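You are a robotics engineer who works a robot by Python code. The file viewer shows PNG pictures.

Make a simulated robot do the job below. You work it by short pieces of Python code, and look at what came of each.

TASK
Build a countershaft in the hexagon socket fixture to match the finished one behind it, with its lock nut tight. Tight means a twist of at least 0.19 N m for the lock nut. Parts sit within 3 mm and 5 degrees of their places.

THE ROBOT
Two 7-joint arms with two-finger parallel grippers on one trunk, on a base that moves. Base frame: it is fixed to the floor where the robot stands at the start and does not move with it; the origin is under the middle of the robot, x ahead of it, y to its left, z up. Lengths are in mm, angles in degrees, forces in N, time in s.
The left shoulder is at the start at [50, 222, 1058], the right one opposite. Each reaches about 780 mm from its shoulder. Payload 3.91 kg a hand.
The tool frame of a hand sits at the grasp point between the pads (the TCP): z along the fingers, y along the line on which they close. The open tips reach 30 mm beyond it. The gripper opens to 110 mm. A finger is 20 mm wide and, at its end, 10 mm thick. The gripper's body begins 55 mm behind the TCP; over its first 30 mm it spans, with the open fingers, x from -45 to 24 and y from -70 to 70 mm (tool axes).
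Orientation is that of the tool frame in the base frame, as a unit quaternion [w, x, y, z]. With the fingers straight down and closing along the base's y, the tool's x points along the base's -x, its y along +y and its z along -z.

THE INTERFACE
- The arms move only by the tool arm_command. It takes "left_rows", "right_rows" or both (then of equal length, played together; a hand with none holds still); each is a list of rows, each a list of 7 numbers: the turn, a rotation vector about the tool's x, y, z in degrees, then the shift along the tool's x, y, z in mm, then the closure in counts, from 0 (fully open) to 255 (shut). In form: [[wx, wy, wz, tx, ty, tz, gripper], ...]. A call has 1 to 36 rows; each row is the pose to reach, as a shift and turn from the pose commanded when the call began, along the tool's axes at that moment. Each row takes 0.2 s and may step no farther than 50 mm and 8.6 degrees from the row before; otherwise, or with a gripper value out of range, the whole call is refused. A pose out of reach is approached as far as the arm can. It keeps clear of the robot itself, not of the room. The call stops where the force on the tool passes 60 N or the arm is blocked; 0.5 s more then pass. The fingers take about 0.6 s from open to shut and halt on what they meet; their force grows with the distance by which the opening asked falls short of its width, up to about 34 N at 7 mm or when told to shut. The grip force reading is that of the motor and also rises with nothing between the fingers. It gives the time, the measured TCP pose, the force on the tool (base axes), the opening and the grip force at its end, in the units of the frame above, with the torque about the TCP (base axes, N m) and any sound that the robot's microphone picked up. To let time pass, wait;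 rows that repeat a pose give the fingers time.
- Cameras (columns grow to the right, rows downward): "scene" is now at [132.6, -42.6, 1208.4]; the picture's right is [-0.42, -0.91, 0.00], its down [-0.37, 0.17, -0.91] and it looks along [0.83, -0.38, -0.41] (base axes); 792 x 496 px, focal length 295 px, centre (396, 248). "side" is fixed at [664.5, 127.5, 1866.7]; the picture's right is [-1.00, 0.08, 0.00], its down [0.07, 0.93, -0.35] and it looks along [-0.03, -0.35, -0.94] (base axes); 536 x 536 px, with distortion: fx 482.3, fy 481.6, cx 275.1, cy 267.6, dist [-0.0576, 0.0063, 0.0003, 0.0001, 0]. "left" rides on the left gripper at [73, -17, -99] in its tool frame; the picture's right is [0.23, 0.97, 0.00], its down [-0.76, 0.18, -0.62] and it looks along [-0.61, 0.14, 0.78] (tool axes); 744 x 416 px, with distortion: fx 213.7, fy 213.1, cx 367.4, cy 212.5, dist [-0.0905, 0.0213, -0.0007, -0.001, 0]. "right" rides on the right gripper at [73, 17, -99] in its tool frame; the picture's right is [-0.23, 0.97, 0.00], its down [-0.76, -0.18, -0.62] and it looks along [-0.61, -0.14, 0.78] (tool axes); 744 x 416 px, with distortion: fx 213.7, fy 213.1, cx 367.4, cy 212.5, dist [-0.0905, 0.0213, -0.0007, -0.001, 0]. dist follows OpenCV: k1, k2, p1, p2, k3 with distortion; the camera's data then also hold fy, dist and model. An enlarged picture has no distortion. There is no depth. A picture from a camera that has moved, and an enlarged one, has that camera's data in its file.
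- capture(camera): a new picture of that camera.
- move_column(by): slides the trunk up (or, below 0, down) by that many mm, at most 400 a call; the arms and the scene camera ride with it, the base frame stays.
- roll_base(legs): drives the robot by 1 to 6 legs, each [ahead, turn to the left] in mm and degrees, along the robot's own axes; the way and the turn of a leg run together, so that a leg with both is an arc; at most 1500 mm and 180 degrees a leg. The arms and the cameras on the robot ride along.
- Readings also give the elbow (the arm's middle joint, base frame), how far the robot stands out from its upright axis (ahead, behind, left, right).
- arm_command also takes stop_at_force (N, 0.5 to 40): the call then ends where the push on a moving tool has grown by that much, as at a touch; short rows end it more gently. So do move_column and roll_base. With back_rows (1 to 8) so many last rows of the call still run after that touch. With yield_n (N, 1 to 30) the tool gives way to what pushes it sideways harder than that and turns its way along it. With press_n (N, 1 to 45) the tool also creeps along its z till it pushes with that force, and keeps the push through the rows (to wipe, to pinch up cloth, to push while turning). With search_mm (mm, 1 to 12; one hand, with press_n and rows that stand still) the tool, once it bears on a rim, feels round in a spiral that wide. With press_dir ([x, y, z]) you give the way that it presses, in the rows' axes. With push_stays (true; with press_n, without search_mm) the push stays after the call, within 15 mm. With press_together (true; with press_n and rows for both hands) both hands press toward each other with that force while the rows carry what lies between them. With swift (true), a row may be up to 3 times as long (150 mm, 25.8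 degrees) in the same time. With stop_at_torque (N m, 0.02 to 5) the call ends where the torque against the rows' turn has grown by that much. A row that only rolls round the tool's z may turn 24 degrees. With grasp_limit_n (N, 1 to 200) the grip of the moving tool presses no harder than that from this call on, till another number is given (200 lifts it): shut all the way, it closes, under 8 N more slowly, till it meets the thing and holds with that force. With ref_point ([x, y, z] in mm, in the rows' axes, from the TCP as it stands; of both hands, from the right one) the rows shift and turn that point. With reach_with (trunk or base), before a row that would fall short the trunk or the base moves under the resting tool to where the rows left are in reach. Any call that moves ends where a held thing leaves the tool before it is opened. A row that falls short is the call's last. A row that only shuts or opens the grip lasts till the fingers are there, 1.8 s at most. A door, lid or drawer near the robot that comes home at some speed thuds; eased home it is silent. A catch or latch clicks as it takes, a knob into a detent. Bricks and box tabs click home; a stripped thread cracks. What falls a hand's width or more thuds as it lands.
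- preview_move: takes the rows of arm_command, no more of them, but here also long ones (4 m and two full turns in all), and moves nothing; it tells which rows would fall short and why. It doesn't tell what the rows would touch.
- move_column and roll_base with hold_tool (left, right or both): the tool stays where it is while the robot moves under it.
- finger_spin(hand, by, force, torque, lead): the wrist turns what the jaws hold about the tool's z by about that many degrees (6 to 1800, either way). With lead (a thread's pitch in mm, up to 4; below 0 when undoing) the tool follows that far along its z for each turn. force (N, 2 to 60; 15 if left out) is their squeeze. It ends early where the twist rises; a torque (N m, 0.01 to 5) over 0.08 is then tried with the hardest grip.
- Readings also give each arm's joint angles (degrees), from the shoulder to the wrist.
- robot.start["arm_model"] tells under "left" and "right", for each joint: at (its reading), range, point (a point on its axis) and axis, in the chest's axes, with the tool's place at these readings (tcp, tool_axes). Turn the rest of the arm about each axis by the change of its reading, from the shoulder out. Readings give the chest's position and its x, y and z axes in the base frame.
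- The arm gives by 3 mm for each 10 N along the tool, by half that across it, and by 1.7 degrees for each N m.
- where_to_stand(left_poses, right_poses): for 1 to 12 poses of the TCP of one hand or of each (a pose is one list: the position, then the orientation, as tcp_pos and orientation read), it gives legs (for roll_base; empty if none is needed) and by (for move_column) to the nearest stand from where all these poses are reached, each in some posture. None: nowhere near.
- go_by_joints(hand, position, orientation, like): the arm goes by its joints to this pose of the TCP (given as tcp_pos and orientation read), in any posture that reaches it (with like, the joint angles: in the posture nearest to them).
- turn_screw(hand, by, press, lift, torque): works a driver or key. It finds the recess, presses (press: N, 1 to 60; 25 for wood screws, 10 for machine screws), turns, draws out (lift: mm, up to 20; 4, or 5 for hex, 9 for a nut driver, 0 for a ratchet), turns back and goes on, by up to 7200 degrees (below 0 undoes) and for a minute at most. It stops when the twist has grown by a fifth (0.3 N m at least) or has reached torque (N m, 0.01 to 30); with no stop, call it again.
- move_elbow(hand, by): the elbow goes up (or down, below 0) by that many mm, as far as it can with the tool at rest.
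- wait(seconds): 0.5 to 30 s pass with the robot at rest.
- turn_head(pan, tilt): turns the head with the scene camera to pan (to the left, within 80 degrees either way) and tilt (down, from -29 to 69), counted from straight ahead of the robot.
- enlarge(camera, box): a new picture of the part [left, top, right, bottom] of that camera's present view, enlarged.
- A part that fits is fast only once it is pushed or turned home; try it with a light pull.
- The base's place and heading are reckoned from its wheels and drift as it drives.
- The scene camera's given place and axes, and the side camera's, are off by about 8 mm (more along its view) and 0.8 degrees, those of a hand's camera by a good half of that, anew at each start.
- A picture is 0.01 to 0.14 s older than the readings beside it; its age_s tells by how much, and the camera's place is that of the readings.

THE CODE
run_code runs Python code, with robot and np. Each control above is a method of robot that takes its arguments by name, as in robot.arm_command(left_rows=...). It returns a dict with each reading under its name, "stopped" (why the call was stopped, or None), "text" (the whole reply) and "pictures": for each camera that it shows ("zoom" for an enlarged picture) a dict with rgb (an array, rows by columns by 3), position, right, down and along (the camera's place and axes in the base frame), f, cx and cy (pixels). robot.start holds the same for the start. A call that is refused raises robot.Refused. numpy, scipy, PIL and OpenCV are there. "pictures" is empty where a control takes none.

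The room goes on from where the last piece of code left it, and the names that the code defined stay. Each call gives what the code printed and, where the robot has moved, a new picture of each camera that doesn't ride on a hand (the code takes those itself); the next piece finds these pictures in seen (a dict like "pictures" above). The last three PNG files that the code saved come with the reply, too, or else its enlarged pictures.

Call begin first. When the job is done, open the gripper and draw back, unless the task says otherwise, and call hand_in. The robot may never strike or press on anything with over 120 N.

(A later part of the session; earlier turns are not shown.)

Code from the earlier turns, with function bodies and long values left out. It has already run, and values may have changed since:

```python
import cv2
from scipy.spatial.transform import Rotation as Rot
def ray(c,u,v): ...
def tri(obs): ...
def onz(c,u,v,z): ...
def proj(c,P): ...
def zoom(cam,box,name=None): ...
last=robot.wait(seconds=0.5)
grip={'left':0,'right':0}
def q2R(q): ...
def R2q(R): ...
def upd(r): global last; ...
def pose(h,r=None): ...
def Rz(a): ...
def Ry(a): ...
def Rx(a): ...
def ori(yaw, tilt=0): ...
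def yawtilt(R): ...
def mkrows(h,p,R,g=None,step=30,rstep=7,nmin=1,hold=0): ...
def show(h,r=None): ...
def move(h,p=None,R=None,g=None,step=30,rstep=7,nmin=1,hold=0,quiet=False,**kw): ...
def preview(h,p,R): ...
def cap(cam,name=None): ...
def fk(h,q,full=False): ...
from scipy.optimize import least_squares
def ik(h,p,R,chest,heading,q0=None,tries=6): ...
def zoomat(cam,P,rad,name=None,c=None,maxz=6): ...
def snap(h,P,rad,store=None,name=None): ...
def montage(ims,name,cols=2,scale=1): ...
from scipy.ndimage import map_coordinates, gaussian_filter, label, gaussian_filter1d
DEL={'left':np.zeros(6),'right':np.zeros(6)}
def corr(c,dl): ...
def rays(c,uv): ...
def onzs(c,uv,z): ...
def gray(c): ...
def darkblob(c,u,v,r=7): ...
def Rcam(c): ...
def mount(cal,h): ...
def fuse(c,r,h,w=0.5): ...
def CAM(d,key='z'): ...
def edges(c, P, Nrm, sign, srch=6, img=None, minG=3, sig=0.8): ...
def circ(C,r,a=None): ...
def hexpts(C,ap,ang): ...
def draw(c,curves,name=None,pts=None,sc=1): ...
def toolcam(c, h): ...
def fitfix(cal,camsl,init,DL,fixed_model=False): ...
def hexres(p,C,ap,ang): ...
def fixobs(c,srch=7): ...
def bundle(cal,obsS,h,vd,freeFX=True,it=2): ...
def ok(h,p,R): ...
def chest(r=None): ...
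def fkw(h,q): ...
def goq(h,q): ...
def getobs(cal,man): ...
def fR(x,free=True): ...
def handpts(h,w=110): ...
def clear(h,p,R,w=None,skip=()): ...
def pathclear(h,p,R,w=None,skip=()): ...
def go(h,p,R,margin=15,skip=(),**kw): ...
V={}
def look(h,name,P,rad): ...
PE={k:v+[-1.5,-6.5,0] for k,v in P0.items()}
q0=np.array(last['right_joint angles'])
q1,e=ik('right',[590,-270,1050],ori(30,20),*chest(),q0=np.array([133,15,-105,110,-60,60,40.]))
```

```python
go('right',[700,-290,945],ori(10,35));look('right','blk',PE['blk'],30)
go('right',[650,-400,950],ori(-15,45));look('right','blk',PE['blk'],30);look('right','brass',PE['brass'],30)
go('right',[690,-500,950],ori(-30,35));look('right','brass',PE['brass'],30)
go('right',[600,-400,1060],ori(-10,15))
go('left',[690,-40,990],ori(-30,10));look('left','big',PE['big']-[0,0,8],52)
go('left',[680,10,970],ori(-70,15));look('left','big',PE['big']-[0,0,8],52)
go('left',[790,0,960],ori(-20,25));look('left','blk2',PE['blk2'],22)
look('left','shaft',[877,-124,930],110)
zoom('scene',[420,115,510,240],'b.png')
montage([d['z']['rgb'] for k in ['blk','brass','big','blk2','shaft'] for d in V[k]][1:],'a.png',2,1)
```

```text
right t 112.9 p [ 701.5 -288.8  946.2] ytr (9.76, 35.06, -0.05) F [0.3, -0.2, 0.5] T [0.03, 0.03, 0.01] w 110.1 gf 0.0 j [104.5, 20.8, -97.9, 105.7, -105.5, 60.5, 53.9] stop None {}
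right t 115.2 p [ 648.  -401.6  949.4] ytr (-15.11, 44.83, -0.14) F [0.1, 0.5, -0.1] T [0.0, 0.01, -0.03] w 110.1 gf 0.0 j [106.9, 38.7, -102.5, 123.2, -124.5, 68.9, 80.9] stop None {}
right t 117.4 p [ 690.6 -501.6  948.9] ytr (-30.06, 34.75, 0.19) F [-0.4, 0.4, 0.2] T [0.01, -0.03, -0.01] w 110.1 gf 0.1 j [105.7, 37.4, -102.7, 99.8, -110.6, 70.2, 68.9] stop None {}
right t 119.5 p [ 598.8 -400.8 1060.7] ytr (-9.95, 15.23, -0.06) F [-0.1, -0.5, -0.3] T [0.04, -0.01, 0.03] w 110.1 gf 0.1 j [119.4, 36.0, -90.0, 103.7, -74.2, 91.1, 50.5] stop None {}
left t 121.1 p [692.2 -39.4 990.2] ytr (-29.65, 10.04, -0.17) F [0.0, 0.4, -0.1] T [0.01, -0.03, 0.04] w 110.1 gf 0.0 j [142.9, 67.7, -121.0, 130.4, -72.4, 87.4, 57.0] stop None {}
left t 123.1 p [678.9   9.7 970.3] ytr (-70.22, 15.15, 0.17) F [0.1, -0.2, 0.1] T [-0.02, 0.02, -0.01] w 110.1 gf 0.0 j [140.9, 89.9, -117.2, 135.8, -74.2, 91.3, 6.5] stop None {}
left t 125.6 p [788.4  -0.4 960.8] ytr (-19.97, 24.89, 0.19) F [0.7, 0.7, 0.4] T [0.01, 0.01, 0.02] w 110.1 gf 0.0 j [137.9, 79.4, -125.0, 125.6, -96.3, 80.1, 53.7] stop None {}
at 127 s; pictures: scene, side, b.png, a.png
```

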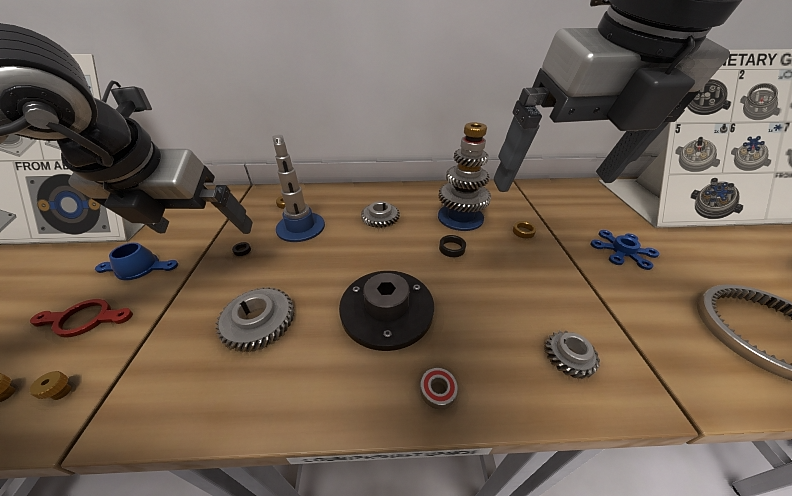

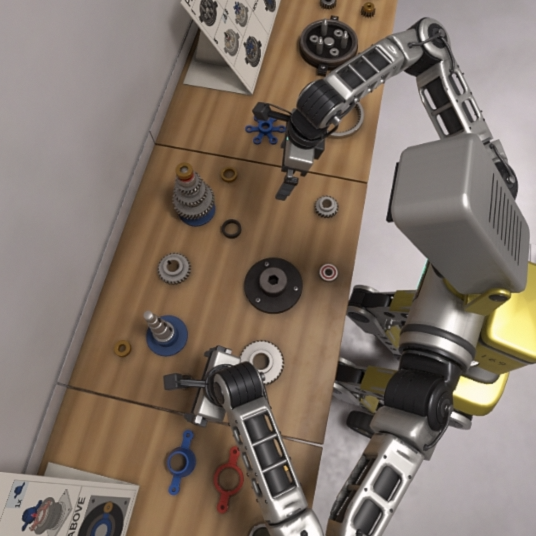

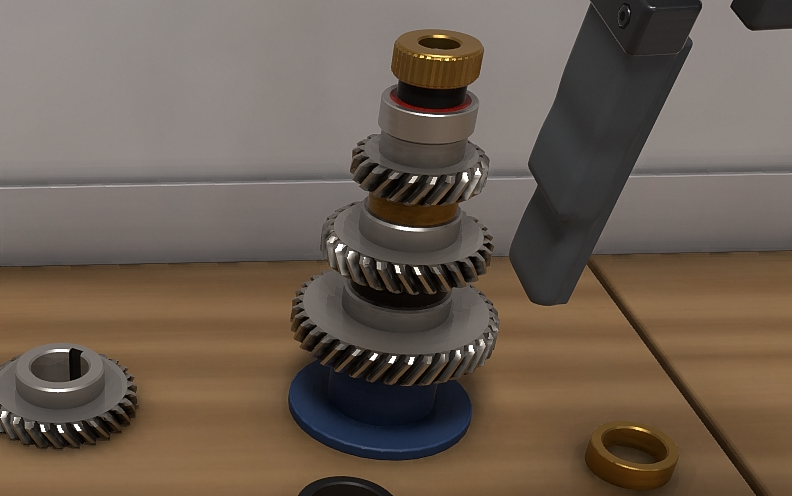

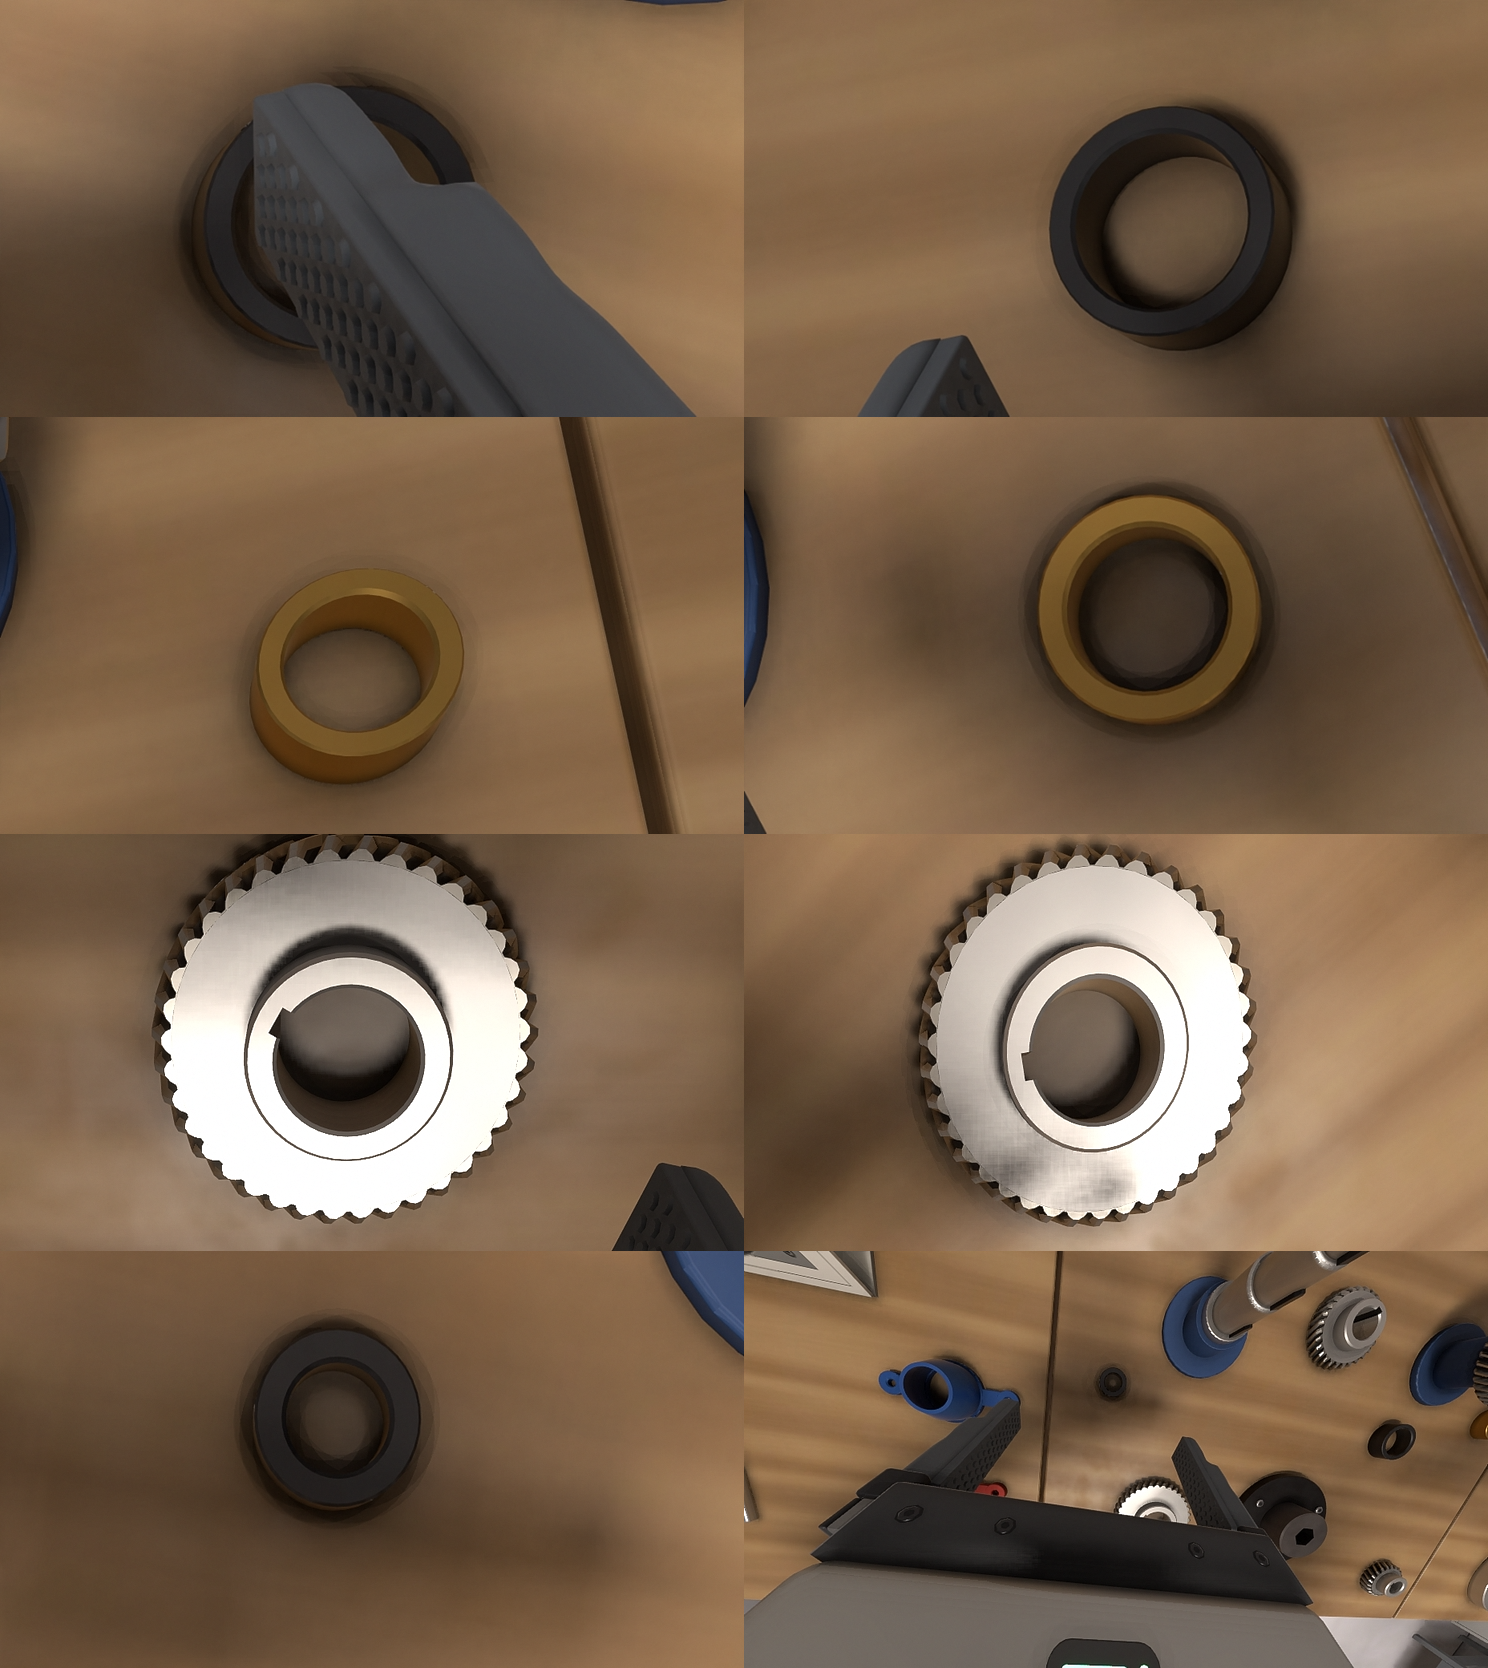

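```python
V['shaft']=[]
def zoompts(cam,Ps,name=None,c=None,pad=1.1):
    c=c or cap(cam);uv=proj(c,np.array(Ps,float));H,W=c['rgb'].shape[:2]
    lo=uv.min(0);hi=uv.max(0);m=(lo+hi)/2
    hh=max((hi-lo)[1]/2*pad,(hi-lo)[0]/2*H/W*pad,H/12);hh=min(hh,H/2);ww=hh*W/H
    m=np.clip(m,[ww,hh],[W-ww,H-hh])
    return zoom(cam,[m[0]-ww,m[1]-hh,m[0]+ww,m[1]+hh],name)
def lookp(h,name,Ps,wait=True,pad=1.1):
    r=upd(robot.wait(seconds=0.5)) if wait else last
    c=cap(h);cc=corr(c,DEL[h]);uv=proj(cc,np.array(Ps,float));H,W=c['rgb'].shape[:2]
    lo=uv.min(0);hi=uv.max(0);m=(lo+hi)/2
    hh=max((hi-lo)[1]/2*pad,(hi-lo)[0]/2*H/W*pad,H/12);hh=min(hh,H/2);ww=hh*W/H
    m=np.clip(m,[ww,hh],[W-ww,H-hh])
    d={'c':c,'z':zoom(h,[m[0]-ww,m[1]-hh,m[0]+ww,m[1]+hh]),'r':r,'h':h};V.setdefault(name,[]).append(d);return d
def cyl(C,r,z0,z1): return np.r_[circ([C[0],C[1],z0],r)[0][::6],circ([C[0],C[1],z1],r)[0][::6]]
SH=np.array([877.,-124])
shp=np.r_[cyl(SH,26,852,890),cyl(SH,10,1000,1026)]
go('left',[800,10,985],ori(-35,45));lookp('left','blk2',cyl(PE['blk2'],16,852,862));lookp('left','shaft',shp,False)
go('left',[790,-110,1030],ori(-30,45));lookp('left','shaft',shp)
go('left',[800,-210,1020],ori(-25,40));lookp('left','shaft',shp);lookp('left','mid',cyl(PE['mid'],38,852,878),False)
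go('left',[840,-255,975],ori(-30,25));lookp('left','mid',cyl(PE['mid'],38,852,878))
go('left',[850,-220,1090],ori(-25,25))
go('left',[880,-115,1090],ori(-20,25));lookp('left','shaft',shp);lookp('left','nut',cyl(PE['nut'],20,852,866),False)
go('left',[930,-40,1080],ori(-25,25));lookp('left','shaft',shp);lookp('left','nut',cyl(PE['nut'],20,852,866),False)
montage([d['z']['rgb'] for k in ['shaft'] for d in V[k]],'a.png',2,1)
montage([d['z']['rgb'] for k in ['mid','nut','blk2'] for d in V[k]],'b.png',2,1)
```

```text
left t 127.8 p [801.2  11.7 983.8] ytr (-34.88, 45.01, -0.35) F [-0.2, 1.3, -0.6] T [-0.02, -0.02, 0.01] w 110.1 gf 0.1 j [138.8, 97.2, -121.3, 131.9, -106.0, 67.7, 32.4] stop None {}
left t 129.7 p [ 788.4 -111.  1029.2] ytr (-30.15, 44.97, 0.07) F [0.8, 0.6, 0.3] T [-0.01, 0.0, 0.01] w 110.1 gf 0.0 j [135.0, 64.0, -117.4, 127.9, -107.1, 67.9, 66.0] stop None {}
Traceback (most recent call last):
  File "code30", line 21, in <module>
    go('left',[800,-210,1020],ori(-25,40));lookp('left','shaft',shp);lookp('left','mid',cyl(PE['mid'],38,852,878),False)
    ~~^^^^^^^^^^^^^^^^^^^^^^^^^^^^^^^^^^^^
  File "code25", line 39, in go
    assert m>=margin,('clearance',k,m)
           ^^^^^^^^^
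AssertionError: ('clearance', 'shaft', 10.6)
at 130 s; pictures: scene, side, 308_zoom.png, 310_zoom.png, 315_zoom.png
```

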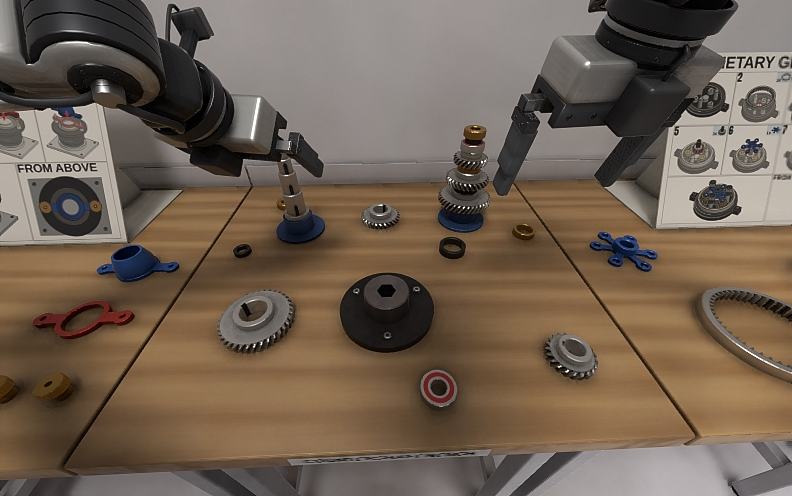

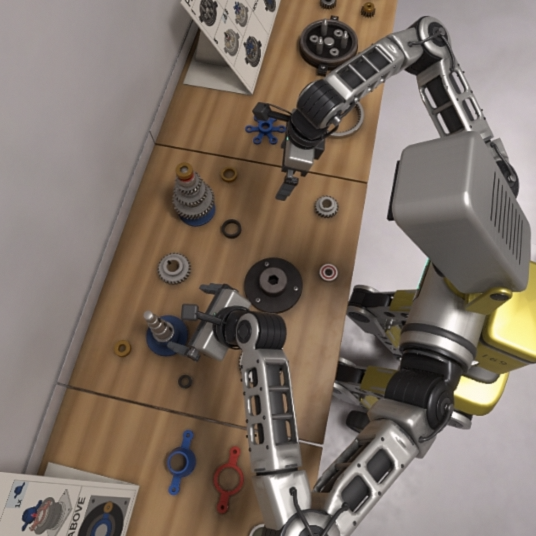

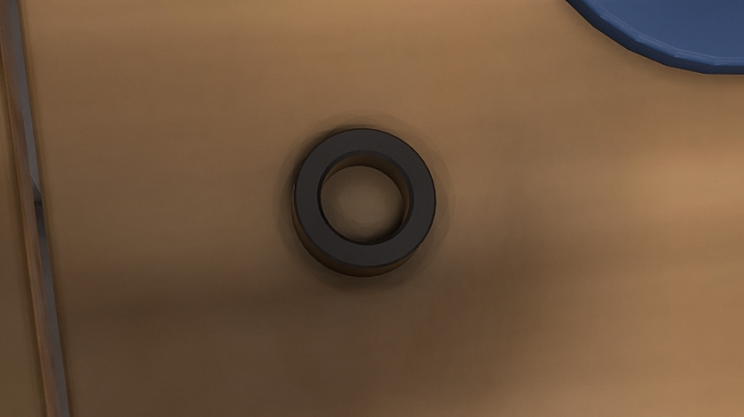

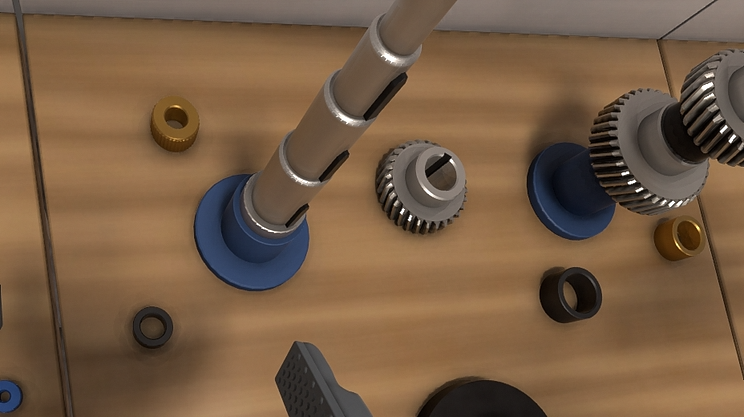

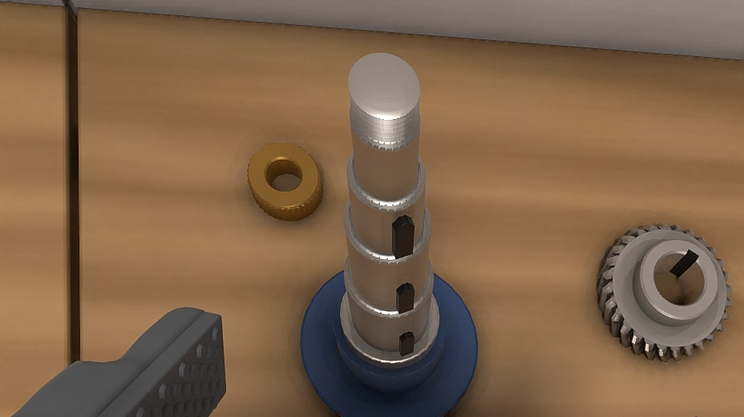

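```python
go('left',[770,-140,1050],ori(-30,45))
go('left',[780,-215,1030],ori(-25,40));lookp('left','shaft',shp);lookp('left','mid',cyl(PE['mid'],38,852,878),False)
go('left',[830,-270,975],ori(-30,25));lookp('left','mid',cyl(PE['mid'],38,852,878))
go('left',[830,-250,1090],ori(-25,25))
go('left',[880,-115,1090],ori(-20,25));lookp('left','shaft',shp);lookp('left','nut',cyl(PE['nut'],20,852,866),False)
go('left',[930,-40,1080],ori(-25,25));lookp('left','shaft',shp);lookp('left','nut',cyl(PE['nut'],20,852,866),False)
montage([d['z']['rgb'] for k in ['shaft'] for d in V[k]],'a.png',2,1)
montage([d['z']['rgb'] for k in ['mid','nut'] for d in V[k]],'b.png',2,1)
```

```text
left t 130.9 p [ 769.6 -139.4 1050.7] ytr (-29.61, 45.12, -0.0) F [-0.1, 0.0, -1.4] T [0.01, 0.03, 0.0] w 110.1 gf 0.1 j [137.3, 56.5, -115.6, 126.9, -103.4, 69.8, 71.6] stop None {}
left t 132.0 p [ 782.5 -216.4 1028.7] ytr (-25.38, 39.84, 0.15) F [0.4, 0.1, -0.1] T [-0.02, 0.02, 0.03] w 110.1 gf 0.0 j [130.2, 37.9, -115.0, 112.2, -100.0, 68.9, 79.0] stop None {}
left t 133.5 p [ 829.6 -269.8  976.8] ytr (-29.77, 24.84, -0.03) F [-0.2, 0.0, 0.0] T [-0.03, 0.01, -0.03] w 110.1 gf 0.1 j [116.7, 26.4, -112.7, 85.1, -85.9, 68.0, 56.4] stop None {}
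left t 135.3 p [ 829.6 -248.8 1086.4] ytr (-25.01, 25.24, 0.2) F [0.0, -0.7, -1.6] T [0.0, 0.01, 0.05] w 110.1 gf 0.1 j [126.9, 25.8, -109.0, 77.6, -77.3, 80.0, 52.1] stop None {}
left t 137.0 p [ 879.6 -115.9 1094. ] ytr (-19.81, 24.86, -0.0) F [0.7, 0.1, 0.2] T [0.0, -0.02, 0.03] w 110.1 gf 0.1 j [130.4, 45.2, -110.7, 84.2, -80.9, 84.1, 44.4] stop None {}
left t 138.7 p [ 931.6  -39.5 1078.4] ytr (-25.24, 25.13, -0.42) F [-0.1, 0.4, 0.0] T [0.0, 0.0, -0.01] w 110.1 gf 0.0 j [128.8, 53.9, -111.9, 77.8, -81.5, 81.9, 24.7] stop None {}
at 139 s; pictures: scene, side, a.png, b.png
```

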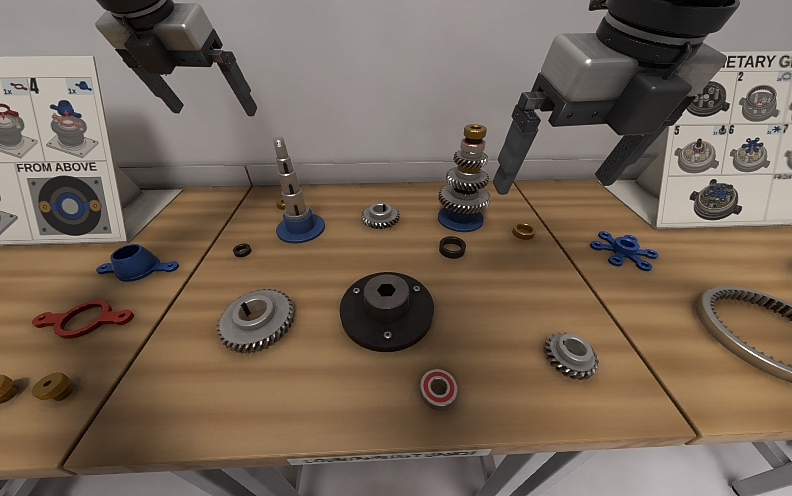

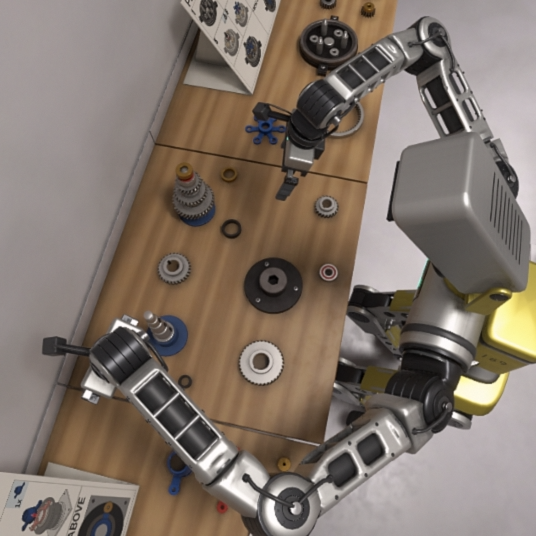

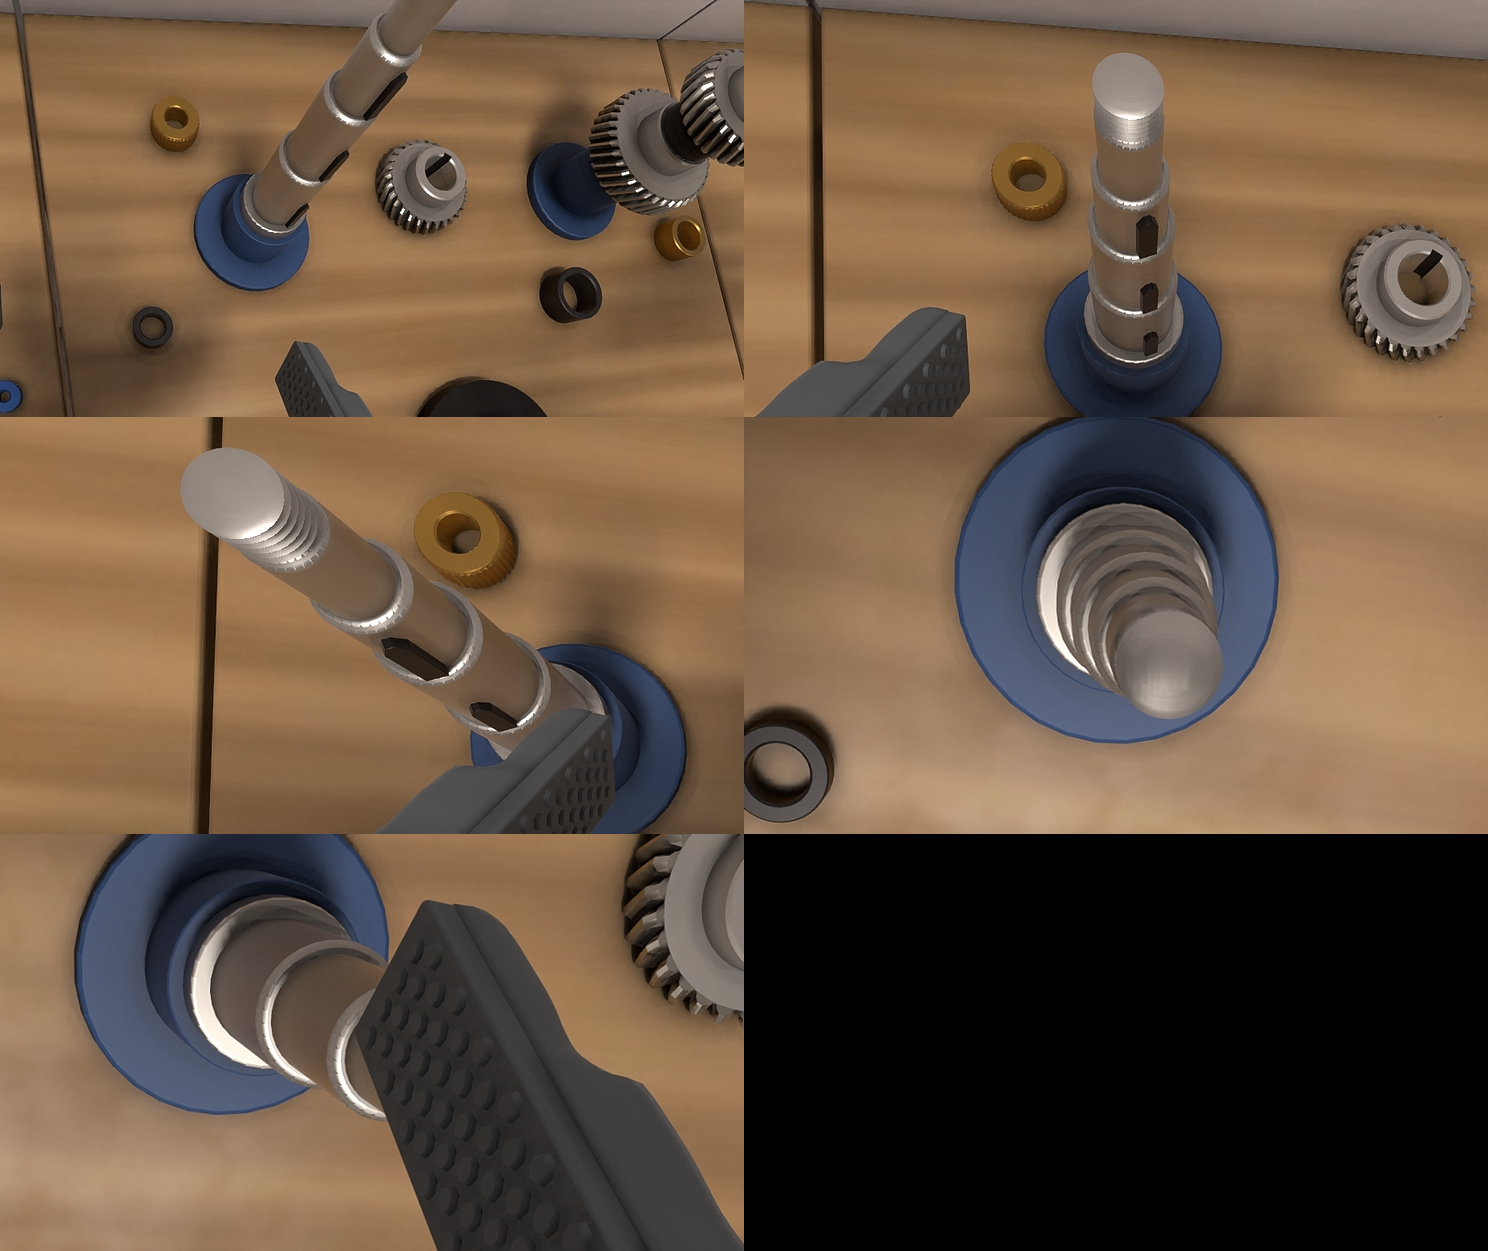

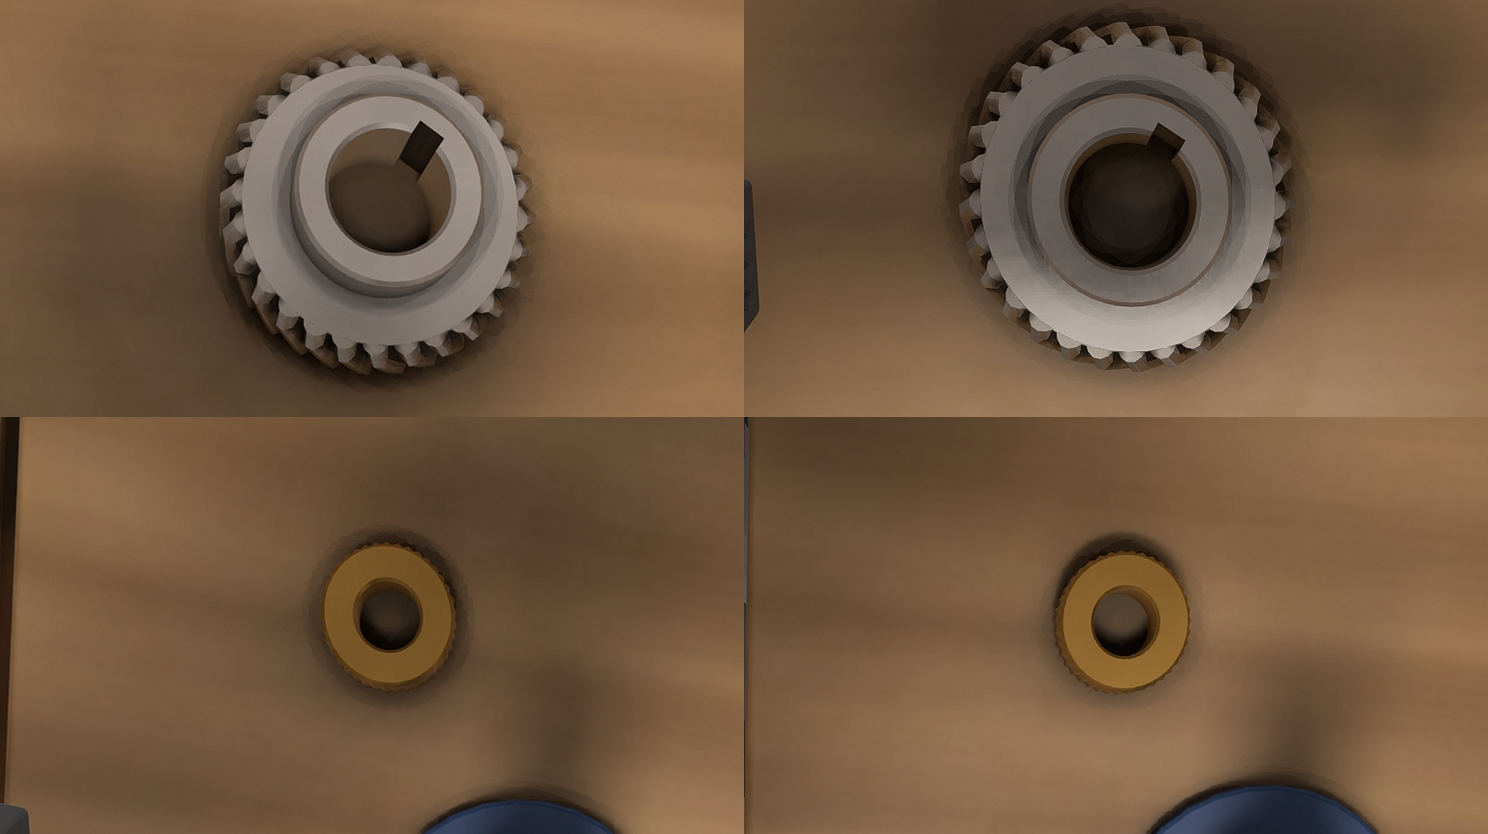

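```python
def T_(name,picks): return tri([(CAM(V[name][i]),u%744,v%417) for i,u,v in picks])
PC={}
for k,pk in {'bearing':[(0,360,215),(1,1121,260)],'small':[(0,375,682),(1,1114,654)],'blk':[(0,1126,1044),(2,1162,220)],'brass':[(0,361,661),(1,1149,607)],'big':[(0,349,1060),(1,1097,1048)],'blk2':[(0,338,1417),(1,366,197)],'mid':[(0,392,190),(1,1130,200)],'nut':[(0,388,614),(1,1125,622)],'shaft':[(1,1128,89),(2,232,494),(3,1168,664)]}.items():
    PC[k],e=T_(k,pk);print(k,PC[k],e)
print(tri([(CAM(V['nut'][0]),388,197),(CAM(V['nut'][1]),381,205),(CAM(V['shaft'][1]),283,175),(CAM(V['shaft'][2]),458,114),(CAM(V['shaft'][0]),175,118)]))
def rect(c,C,half,res=8,grid=0):
    s_=np.arange(-half*res,half*res+1)/res
    X,Y=np.meshgrid(s_,-s_)  # image right=+x, up=+y
    P=np.stack([C[0]+X.ravel(),C[1]+Y.ravel(),np.full(X.size,C[2])],1);uv=proj(c,P).astype(np.float32)
    return cv2.remap(c['rgb'],uv[:,0].reshape(X.shape),uv[:,1].reshape(X.shape),cv2.INTER_CUBIC)
def radprof(c,C,rmax,a=None):
    rs=np.arange(2,rmax,0.05);g=gray(c);out=[]
    for r_ in rs:
        uv=proj(c,circ(C,r_,a)[0]);out.append(map_coordinates(g,uv[:,::-1].T,order=1))
    out=np.array(out);dg=gaussian_filter1d(out,2,axis=0,order=1)*20
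    m=np.median(dg,1);from scipy.signal import find_peaks
    pk,_=find_peaks(abs(m),height=12);return [(round(rs[i],2),int(m[i])) for i in pk]
for k,rm in [('bearing',24),('small',30),('blk',24),('brass',22),('big',46),('blk2',16),('mid',38),('nut',18)]:
    for i,d in enumerate(V[k]):
        if (k,i) in [('small',2),('blk',1)]: continue
        print(k,i,[(float(a),b) for a,b in radprof(CAM(d),PC[k],rm)])
```

```text
bearing [ 514.71 -240.77  860.05] [0.29, 0.29]
small [ 499.81 -408.36  873.65] [0.39, 0.39]
blk [ 726.39 -368.59  862.62] [0.66, 0.66]
brass [ 725.95 -517.    859.59] [0.26, 0.26]
big [680.91 -52.69 876.62] [0.31, 0.31]
blk2 [841.5  -26.23 857.21] [0.2, 0.2]
mid [ 861.11 -280.62  873.61] [0.84, 0.84]
nut [ 972.98 -105.19  864.78] [0.62, 0.62]
shaft [ 879.   -127.31 1020.01] [0.48, 0.51, 0.11]
(array([ 973.7 , -105.59,  861.48]), [0.47, 1.08, 0.62, 0.98, 0.68])
bearing 0 [(8.6, 48), (8.7, 49), (8.85, 58), (9.05, 85), (11.7, -26), (12.2, -23), (16.75, 35), (17.15, 29), (20.0, -94)]
bearing 1 [(8.4, 16), (8.5, 17), (9.15, 123), (9.95, 14), (11.65, -13), (19.4, -12), (19.85, -76), (20.05, -50)]
small 0 [(11.05, 49), (12.25, 351), (12.7, -13), (17.1, -315), (17.75, 182), (18.35, -12)]
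small 1 [(11.25, 18), (11.5, 59), (17.6, -76), (18.1, 171)]
blk 0 [(17.9, 17), (18.3, 15), (22.3, -13)]
blk 2 []
brass 0 [(15.05, 25), (15.2, 13)]
brass 1 [(14.6, 40), (14.95, 16), (19.2, -19), (19.9, -20), (20.0, -19)]
big 0 [(17.55, 92), (24.4, -62), (25.05, 18)]
big 1 [(17.35, 13), (25.75, 49), (26.0, 57)]
blk2 0 [(9.45, 22), (9.75, 16), (13.5, -16), (14.3, 16), (14.45, 15)]
blk2 1 [(6.15, -12), (9.45, 22), (9.55, 16), (9.7, 20), (13.45, -15), (13.75, -12), (14.0, 23)]
mid 0 [(14.35, 33), (14.65, 65), (14.8, 56), (20.75, -31), (21.3, -43), (25.5, 14)]
mid 1 [(13.6, 13), (13.7, 15), (14.15, 22), (14.4, 24), (14.7, 46), (21.55, -17)]
nut 0 [(8.25, 26), (8.55, 30), (8.65, 29), (8.95, 45), (9.35, 30), (16.25, -31), (16.6, -34)]
nut 1 [(5.25, -12), (5.35, -12), (5.45, -13), (8.8, 55), (8.95, 41), (16.55, -22), (16.7, -32), (16.8, -39)]
at 139 s; pictures: none, as the robot has not moved
```

```python
def unwrap(c,C,r,z0,z1,res=5,half=80,a0=None,tick=True):
    if a0 is None: a0=np.degrees(np.arctan2(c['position'][1]-C[1],c['position'][0]-C[0]))
    aa=a0+np.arange(-half,half+.01,1.0);zz=np.arange(z1,z0,-1/res)
    Aa,Z=np.meshgrid(np.radians(aa),zz)
    rr=r(Z) if callable(r) else r
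    P=np.stack([(C[0]+rr*np.cos(Aa)).ravel(),(C[1]+rr*np.sin(Aa)).ravel(),Z.ravel()],1);uv=proj(c,P).astype(np.float32)
    im=cv2.remap(c['rgb'],uv[:,0].reshape(Z.shape),uv[:,1].reshape(Z.shape),cv2.INTER_CUBIC)
    im=np.concatenate([np.full((im.shape[0],36,3),255,np.uint8),im],1).copy()
    for z in range(int(np.ceil(z0/5)*5),int(z1),5):
        y=int(round((z1-z)*res));cv2.line(im,(30,y),(36 if z%10 else 42,y),(255,0,0),1)
        if z%10==0: cv2.putText(im,str(z),(0,y+4),cv2.FONT_HERSHEY_PLAIN,0.7,(0,0,0),1)
    for a in range(int(np.ceil(aa[0]/10)*10),int(aa[-1]),10):
        x=36+int(round(a-aa[0]));cv2.line(im,(x,0),(x,8 if a%30 else 16),(0,255,0),1)
        if a%30==0: cv2.putText(im,str(a%360),(x-12,28),cv2.FONT_HERSHEY_PLAIN,0.8,(0,255,0),1)
    return im
SH=PC['shaft'].copy()
rfun=lambda Z: np.select([Z>990,Z>965,Z>928,Z>888],[8.5,11,13.5,16],20)
montage([unwrap(CAM(V['shaft'][i]),SH,rfun,860,1030) for i in (0,1,2,4)],'a.png',4)
montage([rect(CAM(V[k][i]),PC[k],28,7) for k,i in [('big',0),('mid',0),('small',0),('big',1),('mid',1),('small',1)]],'b.png',3)
```

```text
at 139 s; pictures: a.png, b.png
```

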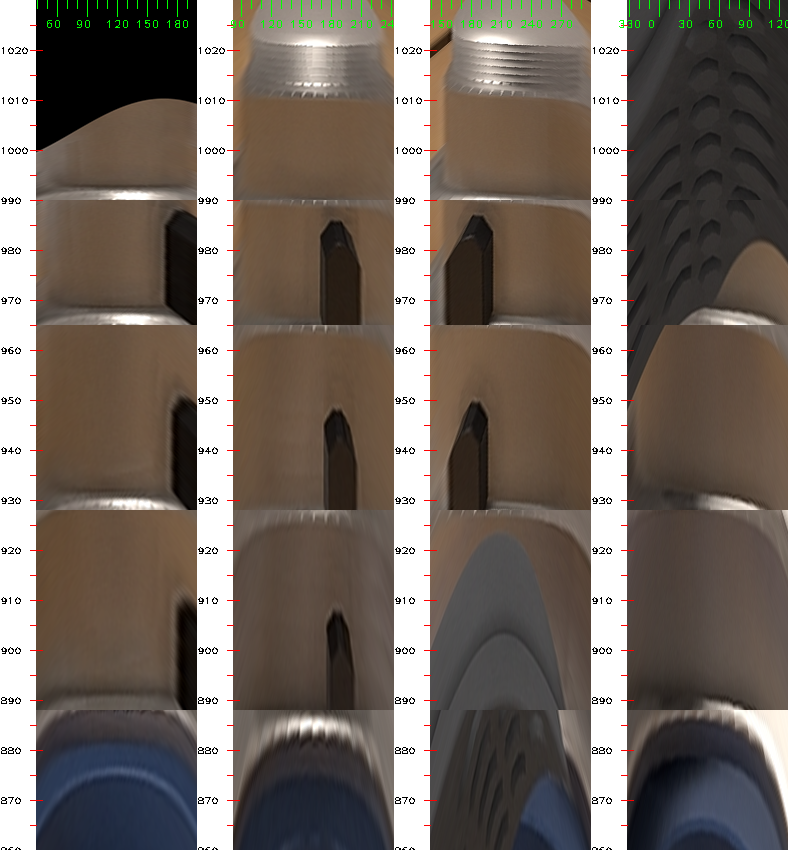

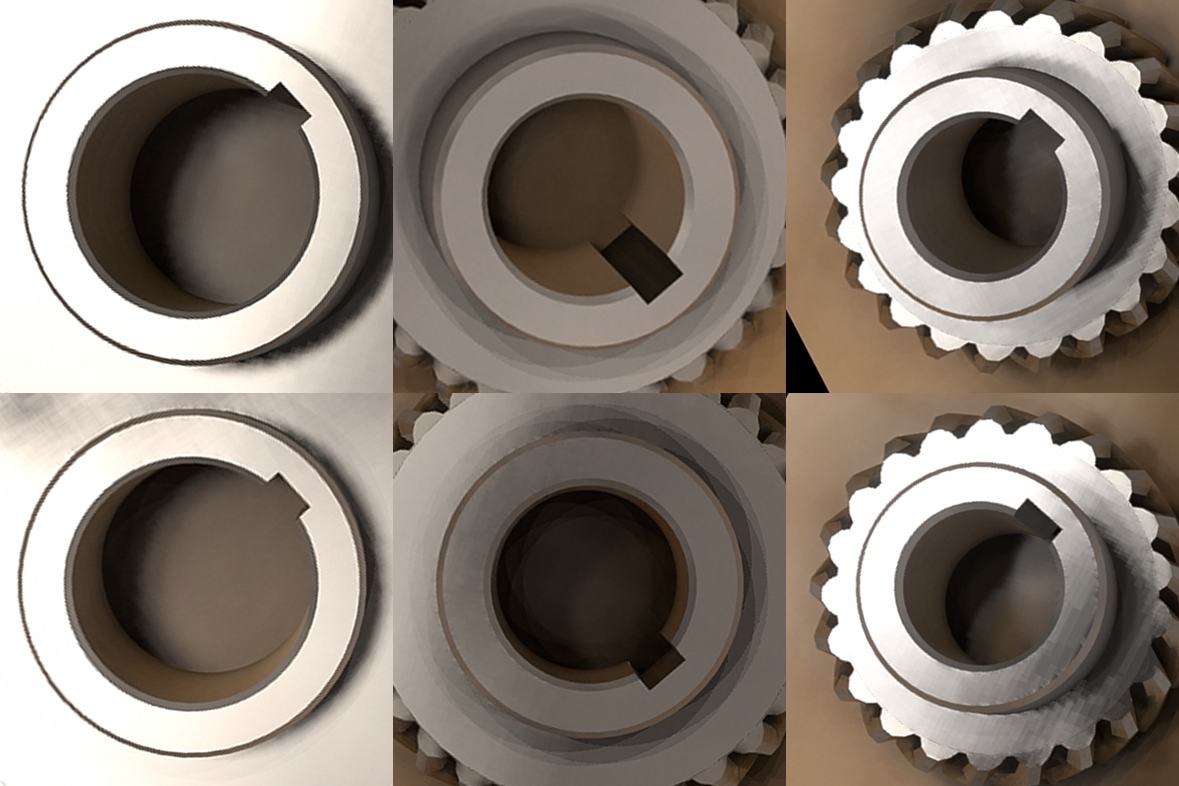

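```python
def G(w): return int(np.clip(round(255*(1-w/110)),0,255))
def rel(h,dp=(0,0,0),dR=None,pivot=None,g=None,n=1,hold=0,quiet=False,**kw):
    # relative to commanded pose; dp, dR in base axes; rotation about pivot (base point)
    p0,R0=pose(h);rows=[];g_=grip[h] if g is None else g
    wv=np.zeros(3) if dR is None else Rot.from_matrix(dR).as_rotvec()
    pv=p0 if pivot is None else np.array(pivot,float)
    for i in range(n):
        u=(i+1)/n;Ru=Rot.from_rotvec(wv*u).as_matrix();p=pv+Ru@(p0-pv)+u*np.array(dp,float)
        rows.append([*map(float,np.degrees(R0.T@wv*u)),*map(float,R0.T@(p-p0)),g_])
    rows+=[rows[-1]]*hold
    r=upd(robot.arm_command(**{h+'_rows':rows},**kw));grip[h]=g_
    if not quiet or r['stopped']: show(h)
    return r
def fitc(cs,C,circles,srch=(8,4,3),freez=True,freer=False,a=None,img=None,minG=3,verbose=True,axis=None):
    # horizontal concentric circles (r,dz,sign[,angles]); returns centre
    C=np.array(C,float);rs=np.array([c_[0] for c_ in circles],float)
    for sr in srch:
        E=[]
        for c in cs:
            for j,ci in enumerate(circles):
                aa=ci[3] if len(ci)>3 else a
                if callable(aa): aa=aa(c,C)
                P,N=circ(C+[0,0,ci[1]],rs[j],aa);e,_=edges(c,P,N,ci[2],sr,None if img is None else img(c),minG)
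                if len(e): E.append((c,j,e))
        def f(x):
            Cc=x[:3] if freez else np.r_[x[:2],C[2]];rr=x[3:] if freer else rs
            return np.r_[np.concatenate([np.linalg.norm(onzs(c,e,Cc[2]+circles[j][1])[:,:2]-Cc[:2],axis=1)-rr[j] for c,j,e in E]),(x-np.r_[C,rs])*1e-3]
        s=least_squares(f,np.r_[C,rs],loss='cauchy',f_scale=0.15);C=s.x[:3].copy();rs=s.x[3:].copy()
    res=s.fun[:-len(s.x)]
    if verbose: print('C',C,'r',rs,'n',len(res),'inl',round(float(np.mean(abs(res)<.25)),2),'med',round(float(np.median(abs(res))),3))
    return C,rs,E
go('left',[879,-127.3,1085],ori(4,0),g=G(56),step=20)
go('left',[879,-127.3,1050],ori(4,0),skip=('shaft',),step=10)
d=lookp('left','shaft',np.r_[cyl(SH,24,880,890),cyl(SH,10,1000,1026)])
c=CAM(d)
draw(c,[circ([*SH[:2],z],r_)[0] for z,r_ in [(1020,8),(989,11),(965,13.5),(927,16),(889,20)]],'a.png',sc=2);
```

```text
left t 141.0 p [ 878.2 -126.1 1087.8] ytr (4.01, -0.12, 0.11) F [-0.4, 0.4, -1.1] T [0.01, -0.03, -0.03] w 55.9 gf 0.1 j [123.1, 29.9, -110.9, 53.4, -64.9, 104.2, 54.2] stop None {}
left t 142.1 p [ 878.6 -127.  1048.7] ytr (4.01, -0.0, 0.11) F [-0.8, 0.3, 1.0] T [0.0, 0.0, 0.01] w 55.9 gf 0.1 j [121.6, 32.6, -113.9, 59.9, -64.3, 98.3, 56.4] stop None {}
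at 143 s; pictures: scene, side, a.png
```

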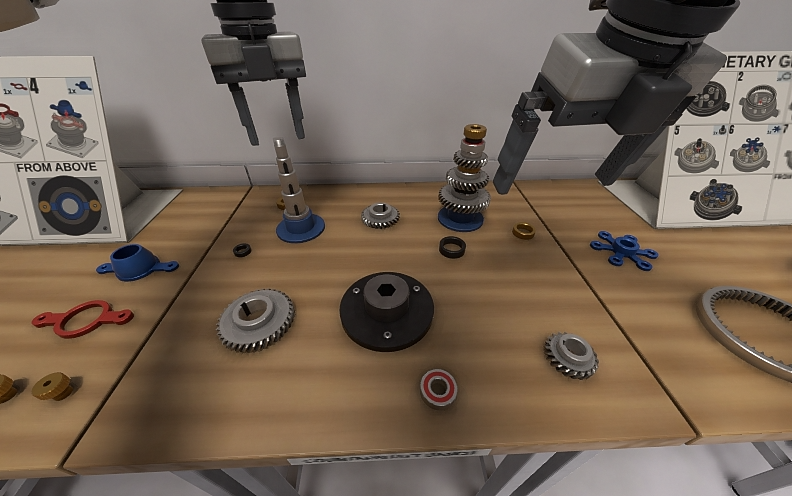

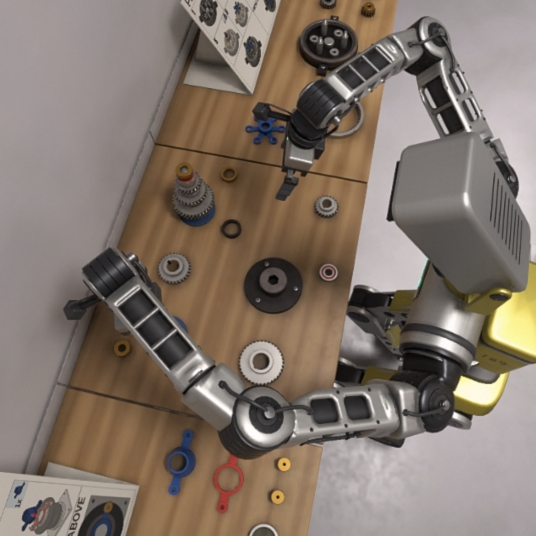

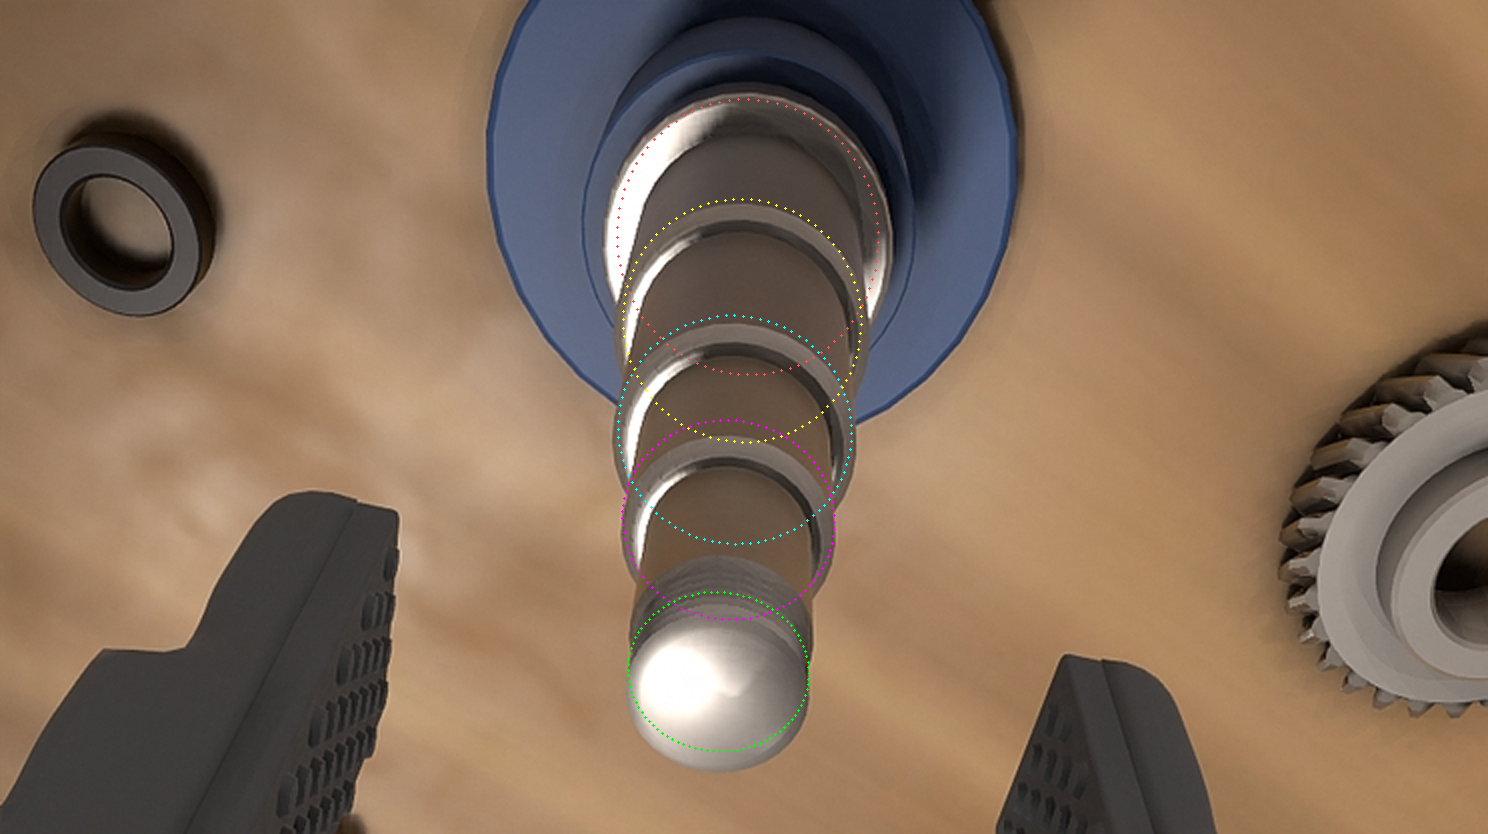

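```python
print(T_('shaft',[(1,1128,89),(2,232,494),(3,1168,664),(5,359.5,346)]))
print(T_('shaft',[(1,1128,89),(5,359.5,346)]),T_('shaft',[(2,232,494),(5,359.5,346)]),T_('shaft',[(3,1168,664),(5,359.5,346)]))
cs=[CAM(v) for v in V['shaft']]
blue=lambda c:(c['rgb'][...,2].astype(float)-c['rgb'][...,0])
C,rs,E=fitc(cs,[879,-127.3,856],[(40,0,-1)],srch=(12,6,3),freer=True,img=blue)
far=lambda c,C: np.degrees(np.arctan2(C[1]-c['position'][1],C[0]-c['position'][0]))+np.arange(-100,101,4)
C2,rs2,E2=fitc([cs[i] for i in (1,2,3,5)],[878.6,-127.3,1021.5],[(7.9,0,0,far)],srch=(6,4,3),freer=True)
ims=[draw(cs[i],[circ(C,rs[0])[0],circ(C2,rs2[0])[0],circ([*C[:2],889],21.5)[0]]) for i in (1,2,3,5)];montage(ims,'a.png')
```

```text
(array([ 878.49, -127.47, 1020.8 ]), [0.65, 0.53, 0.66, 0.75])
(array([ 877.78, -127.45, 1020.79]), [0.37, 0.37]) (array([ 878.31, -127.93, 1021.59]), [0.25, 0.25]) (array([ 879.6 , -127.17, 1024.13]), [0.23, 0.23])
C [ 878.76 -127.36  852.69] r [45.29] n 351 inl 0.59 med 0.198
C [ 878.72 -127.43 1020.69] r [7.99] n 127 inl 0.8 med 0.038
at 143 s; pictures: a.png
```

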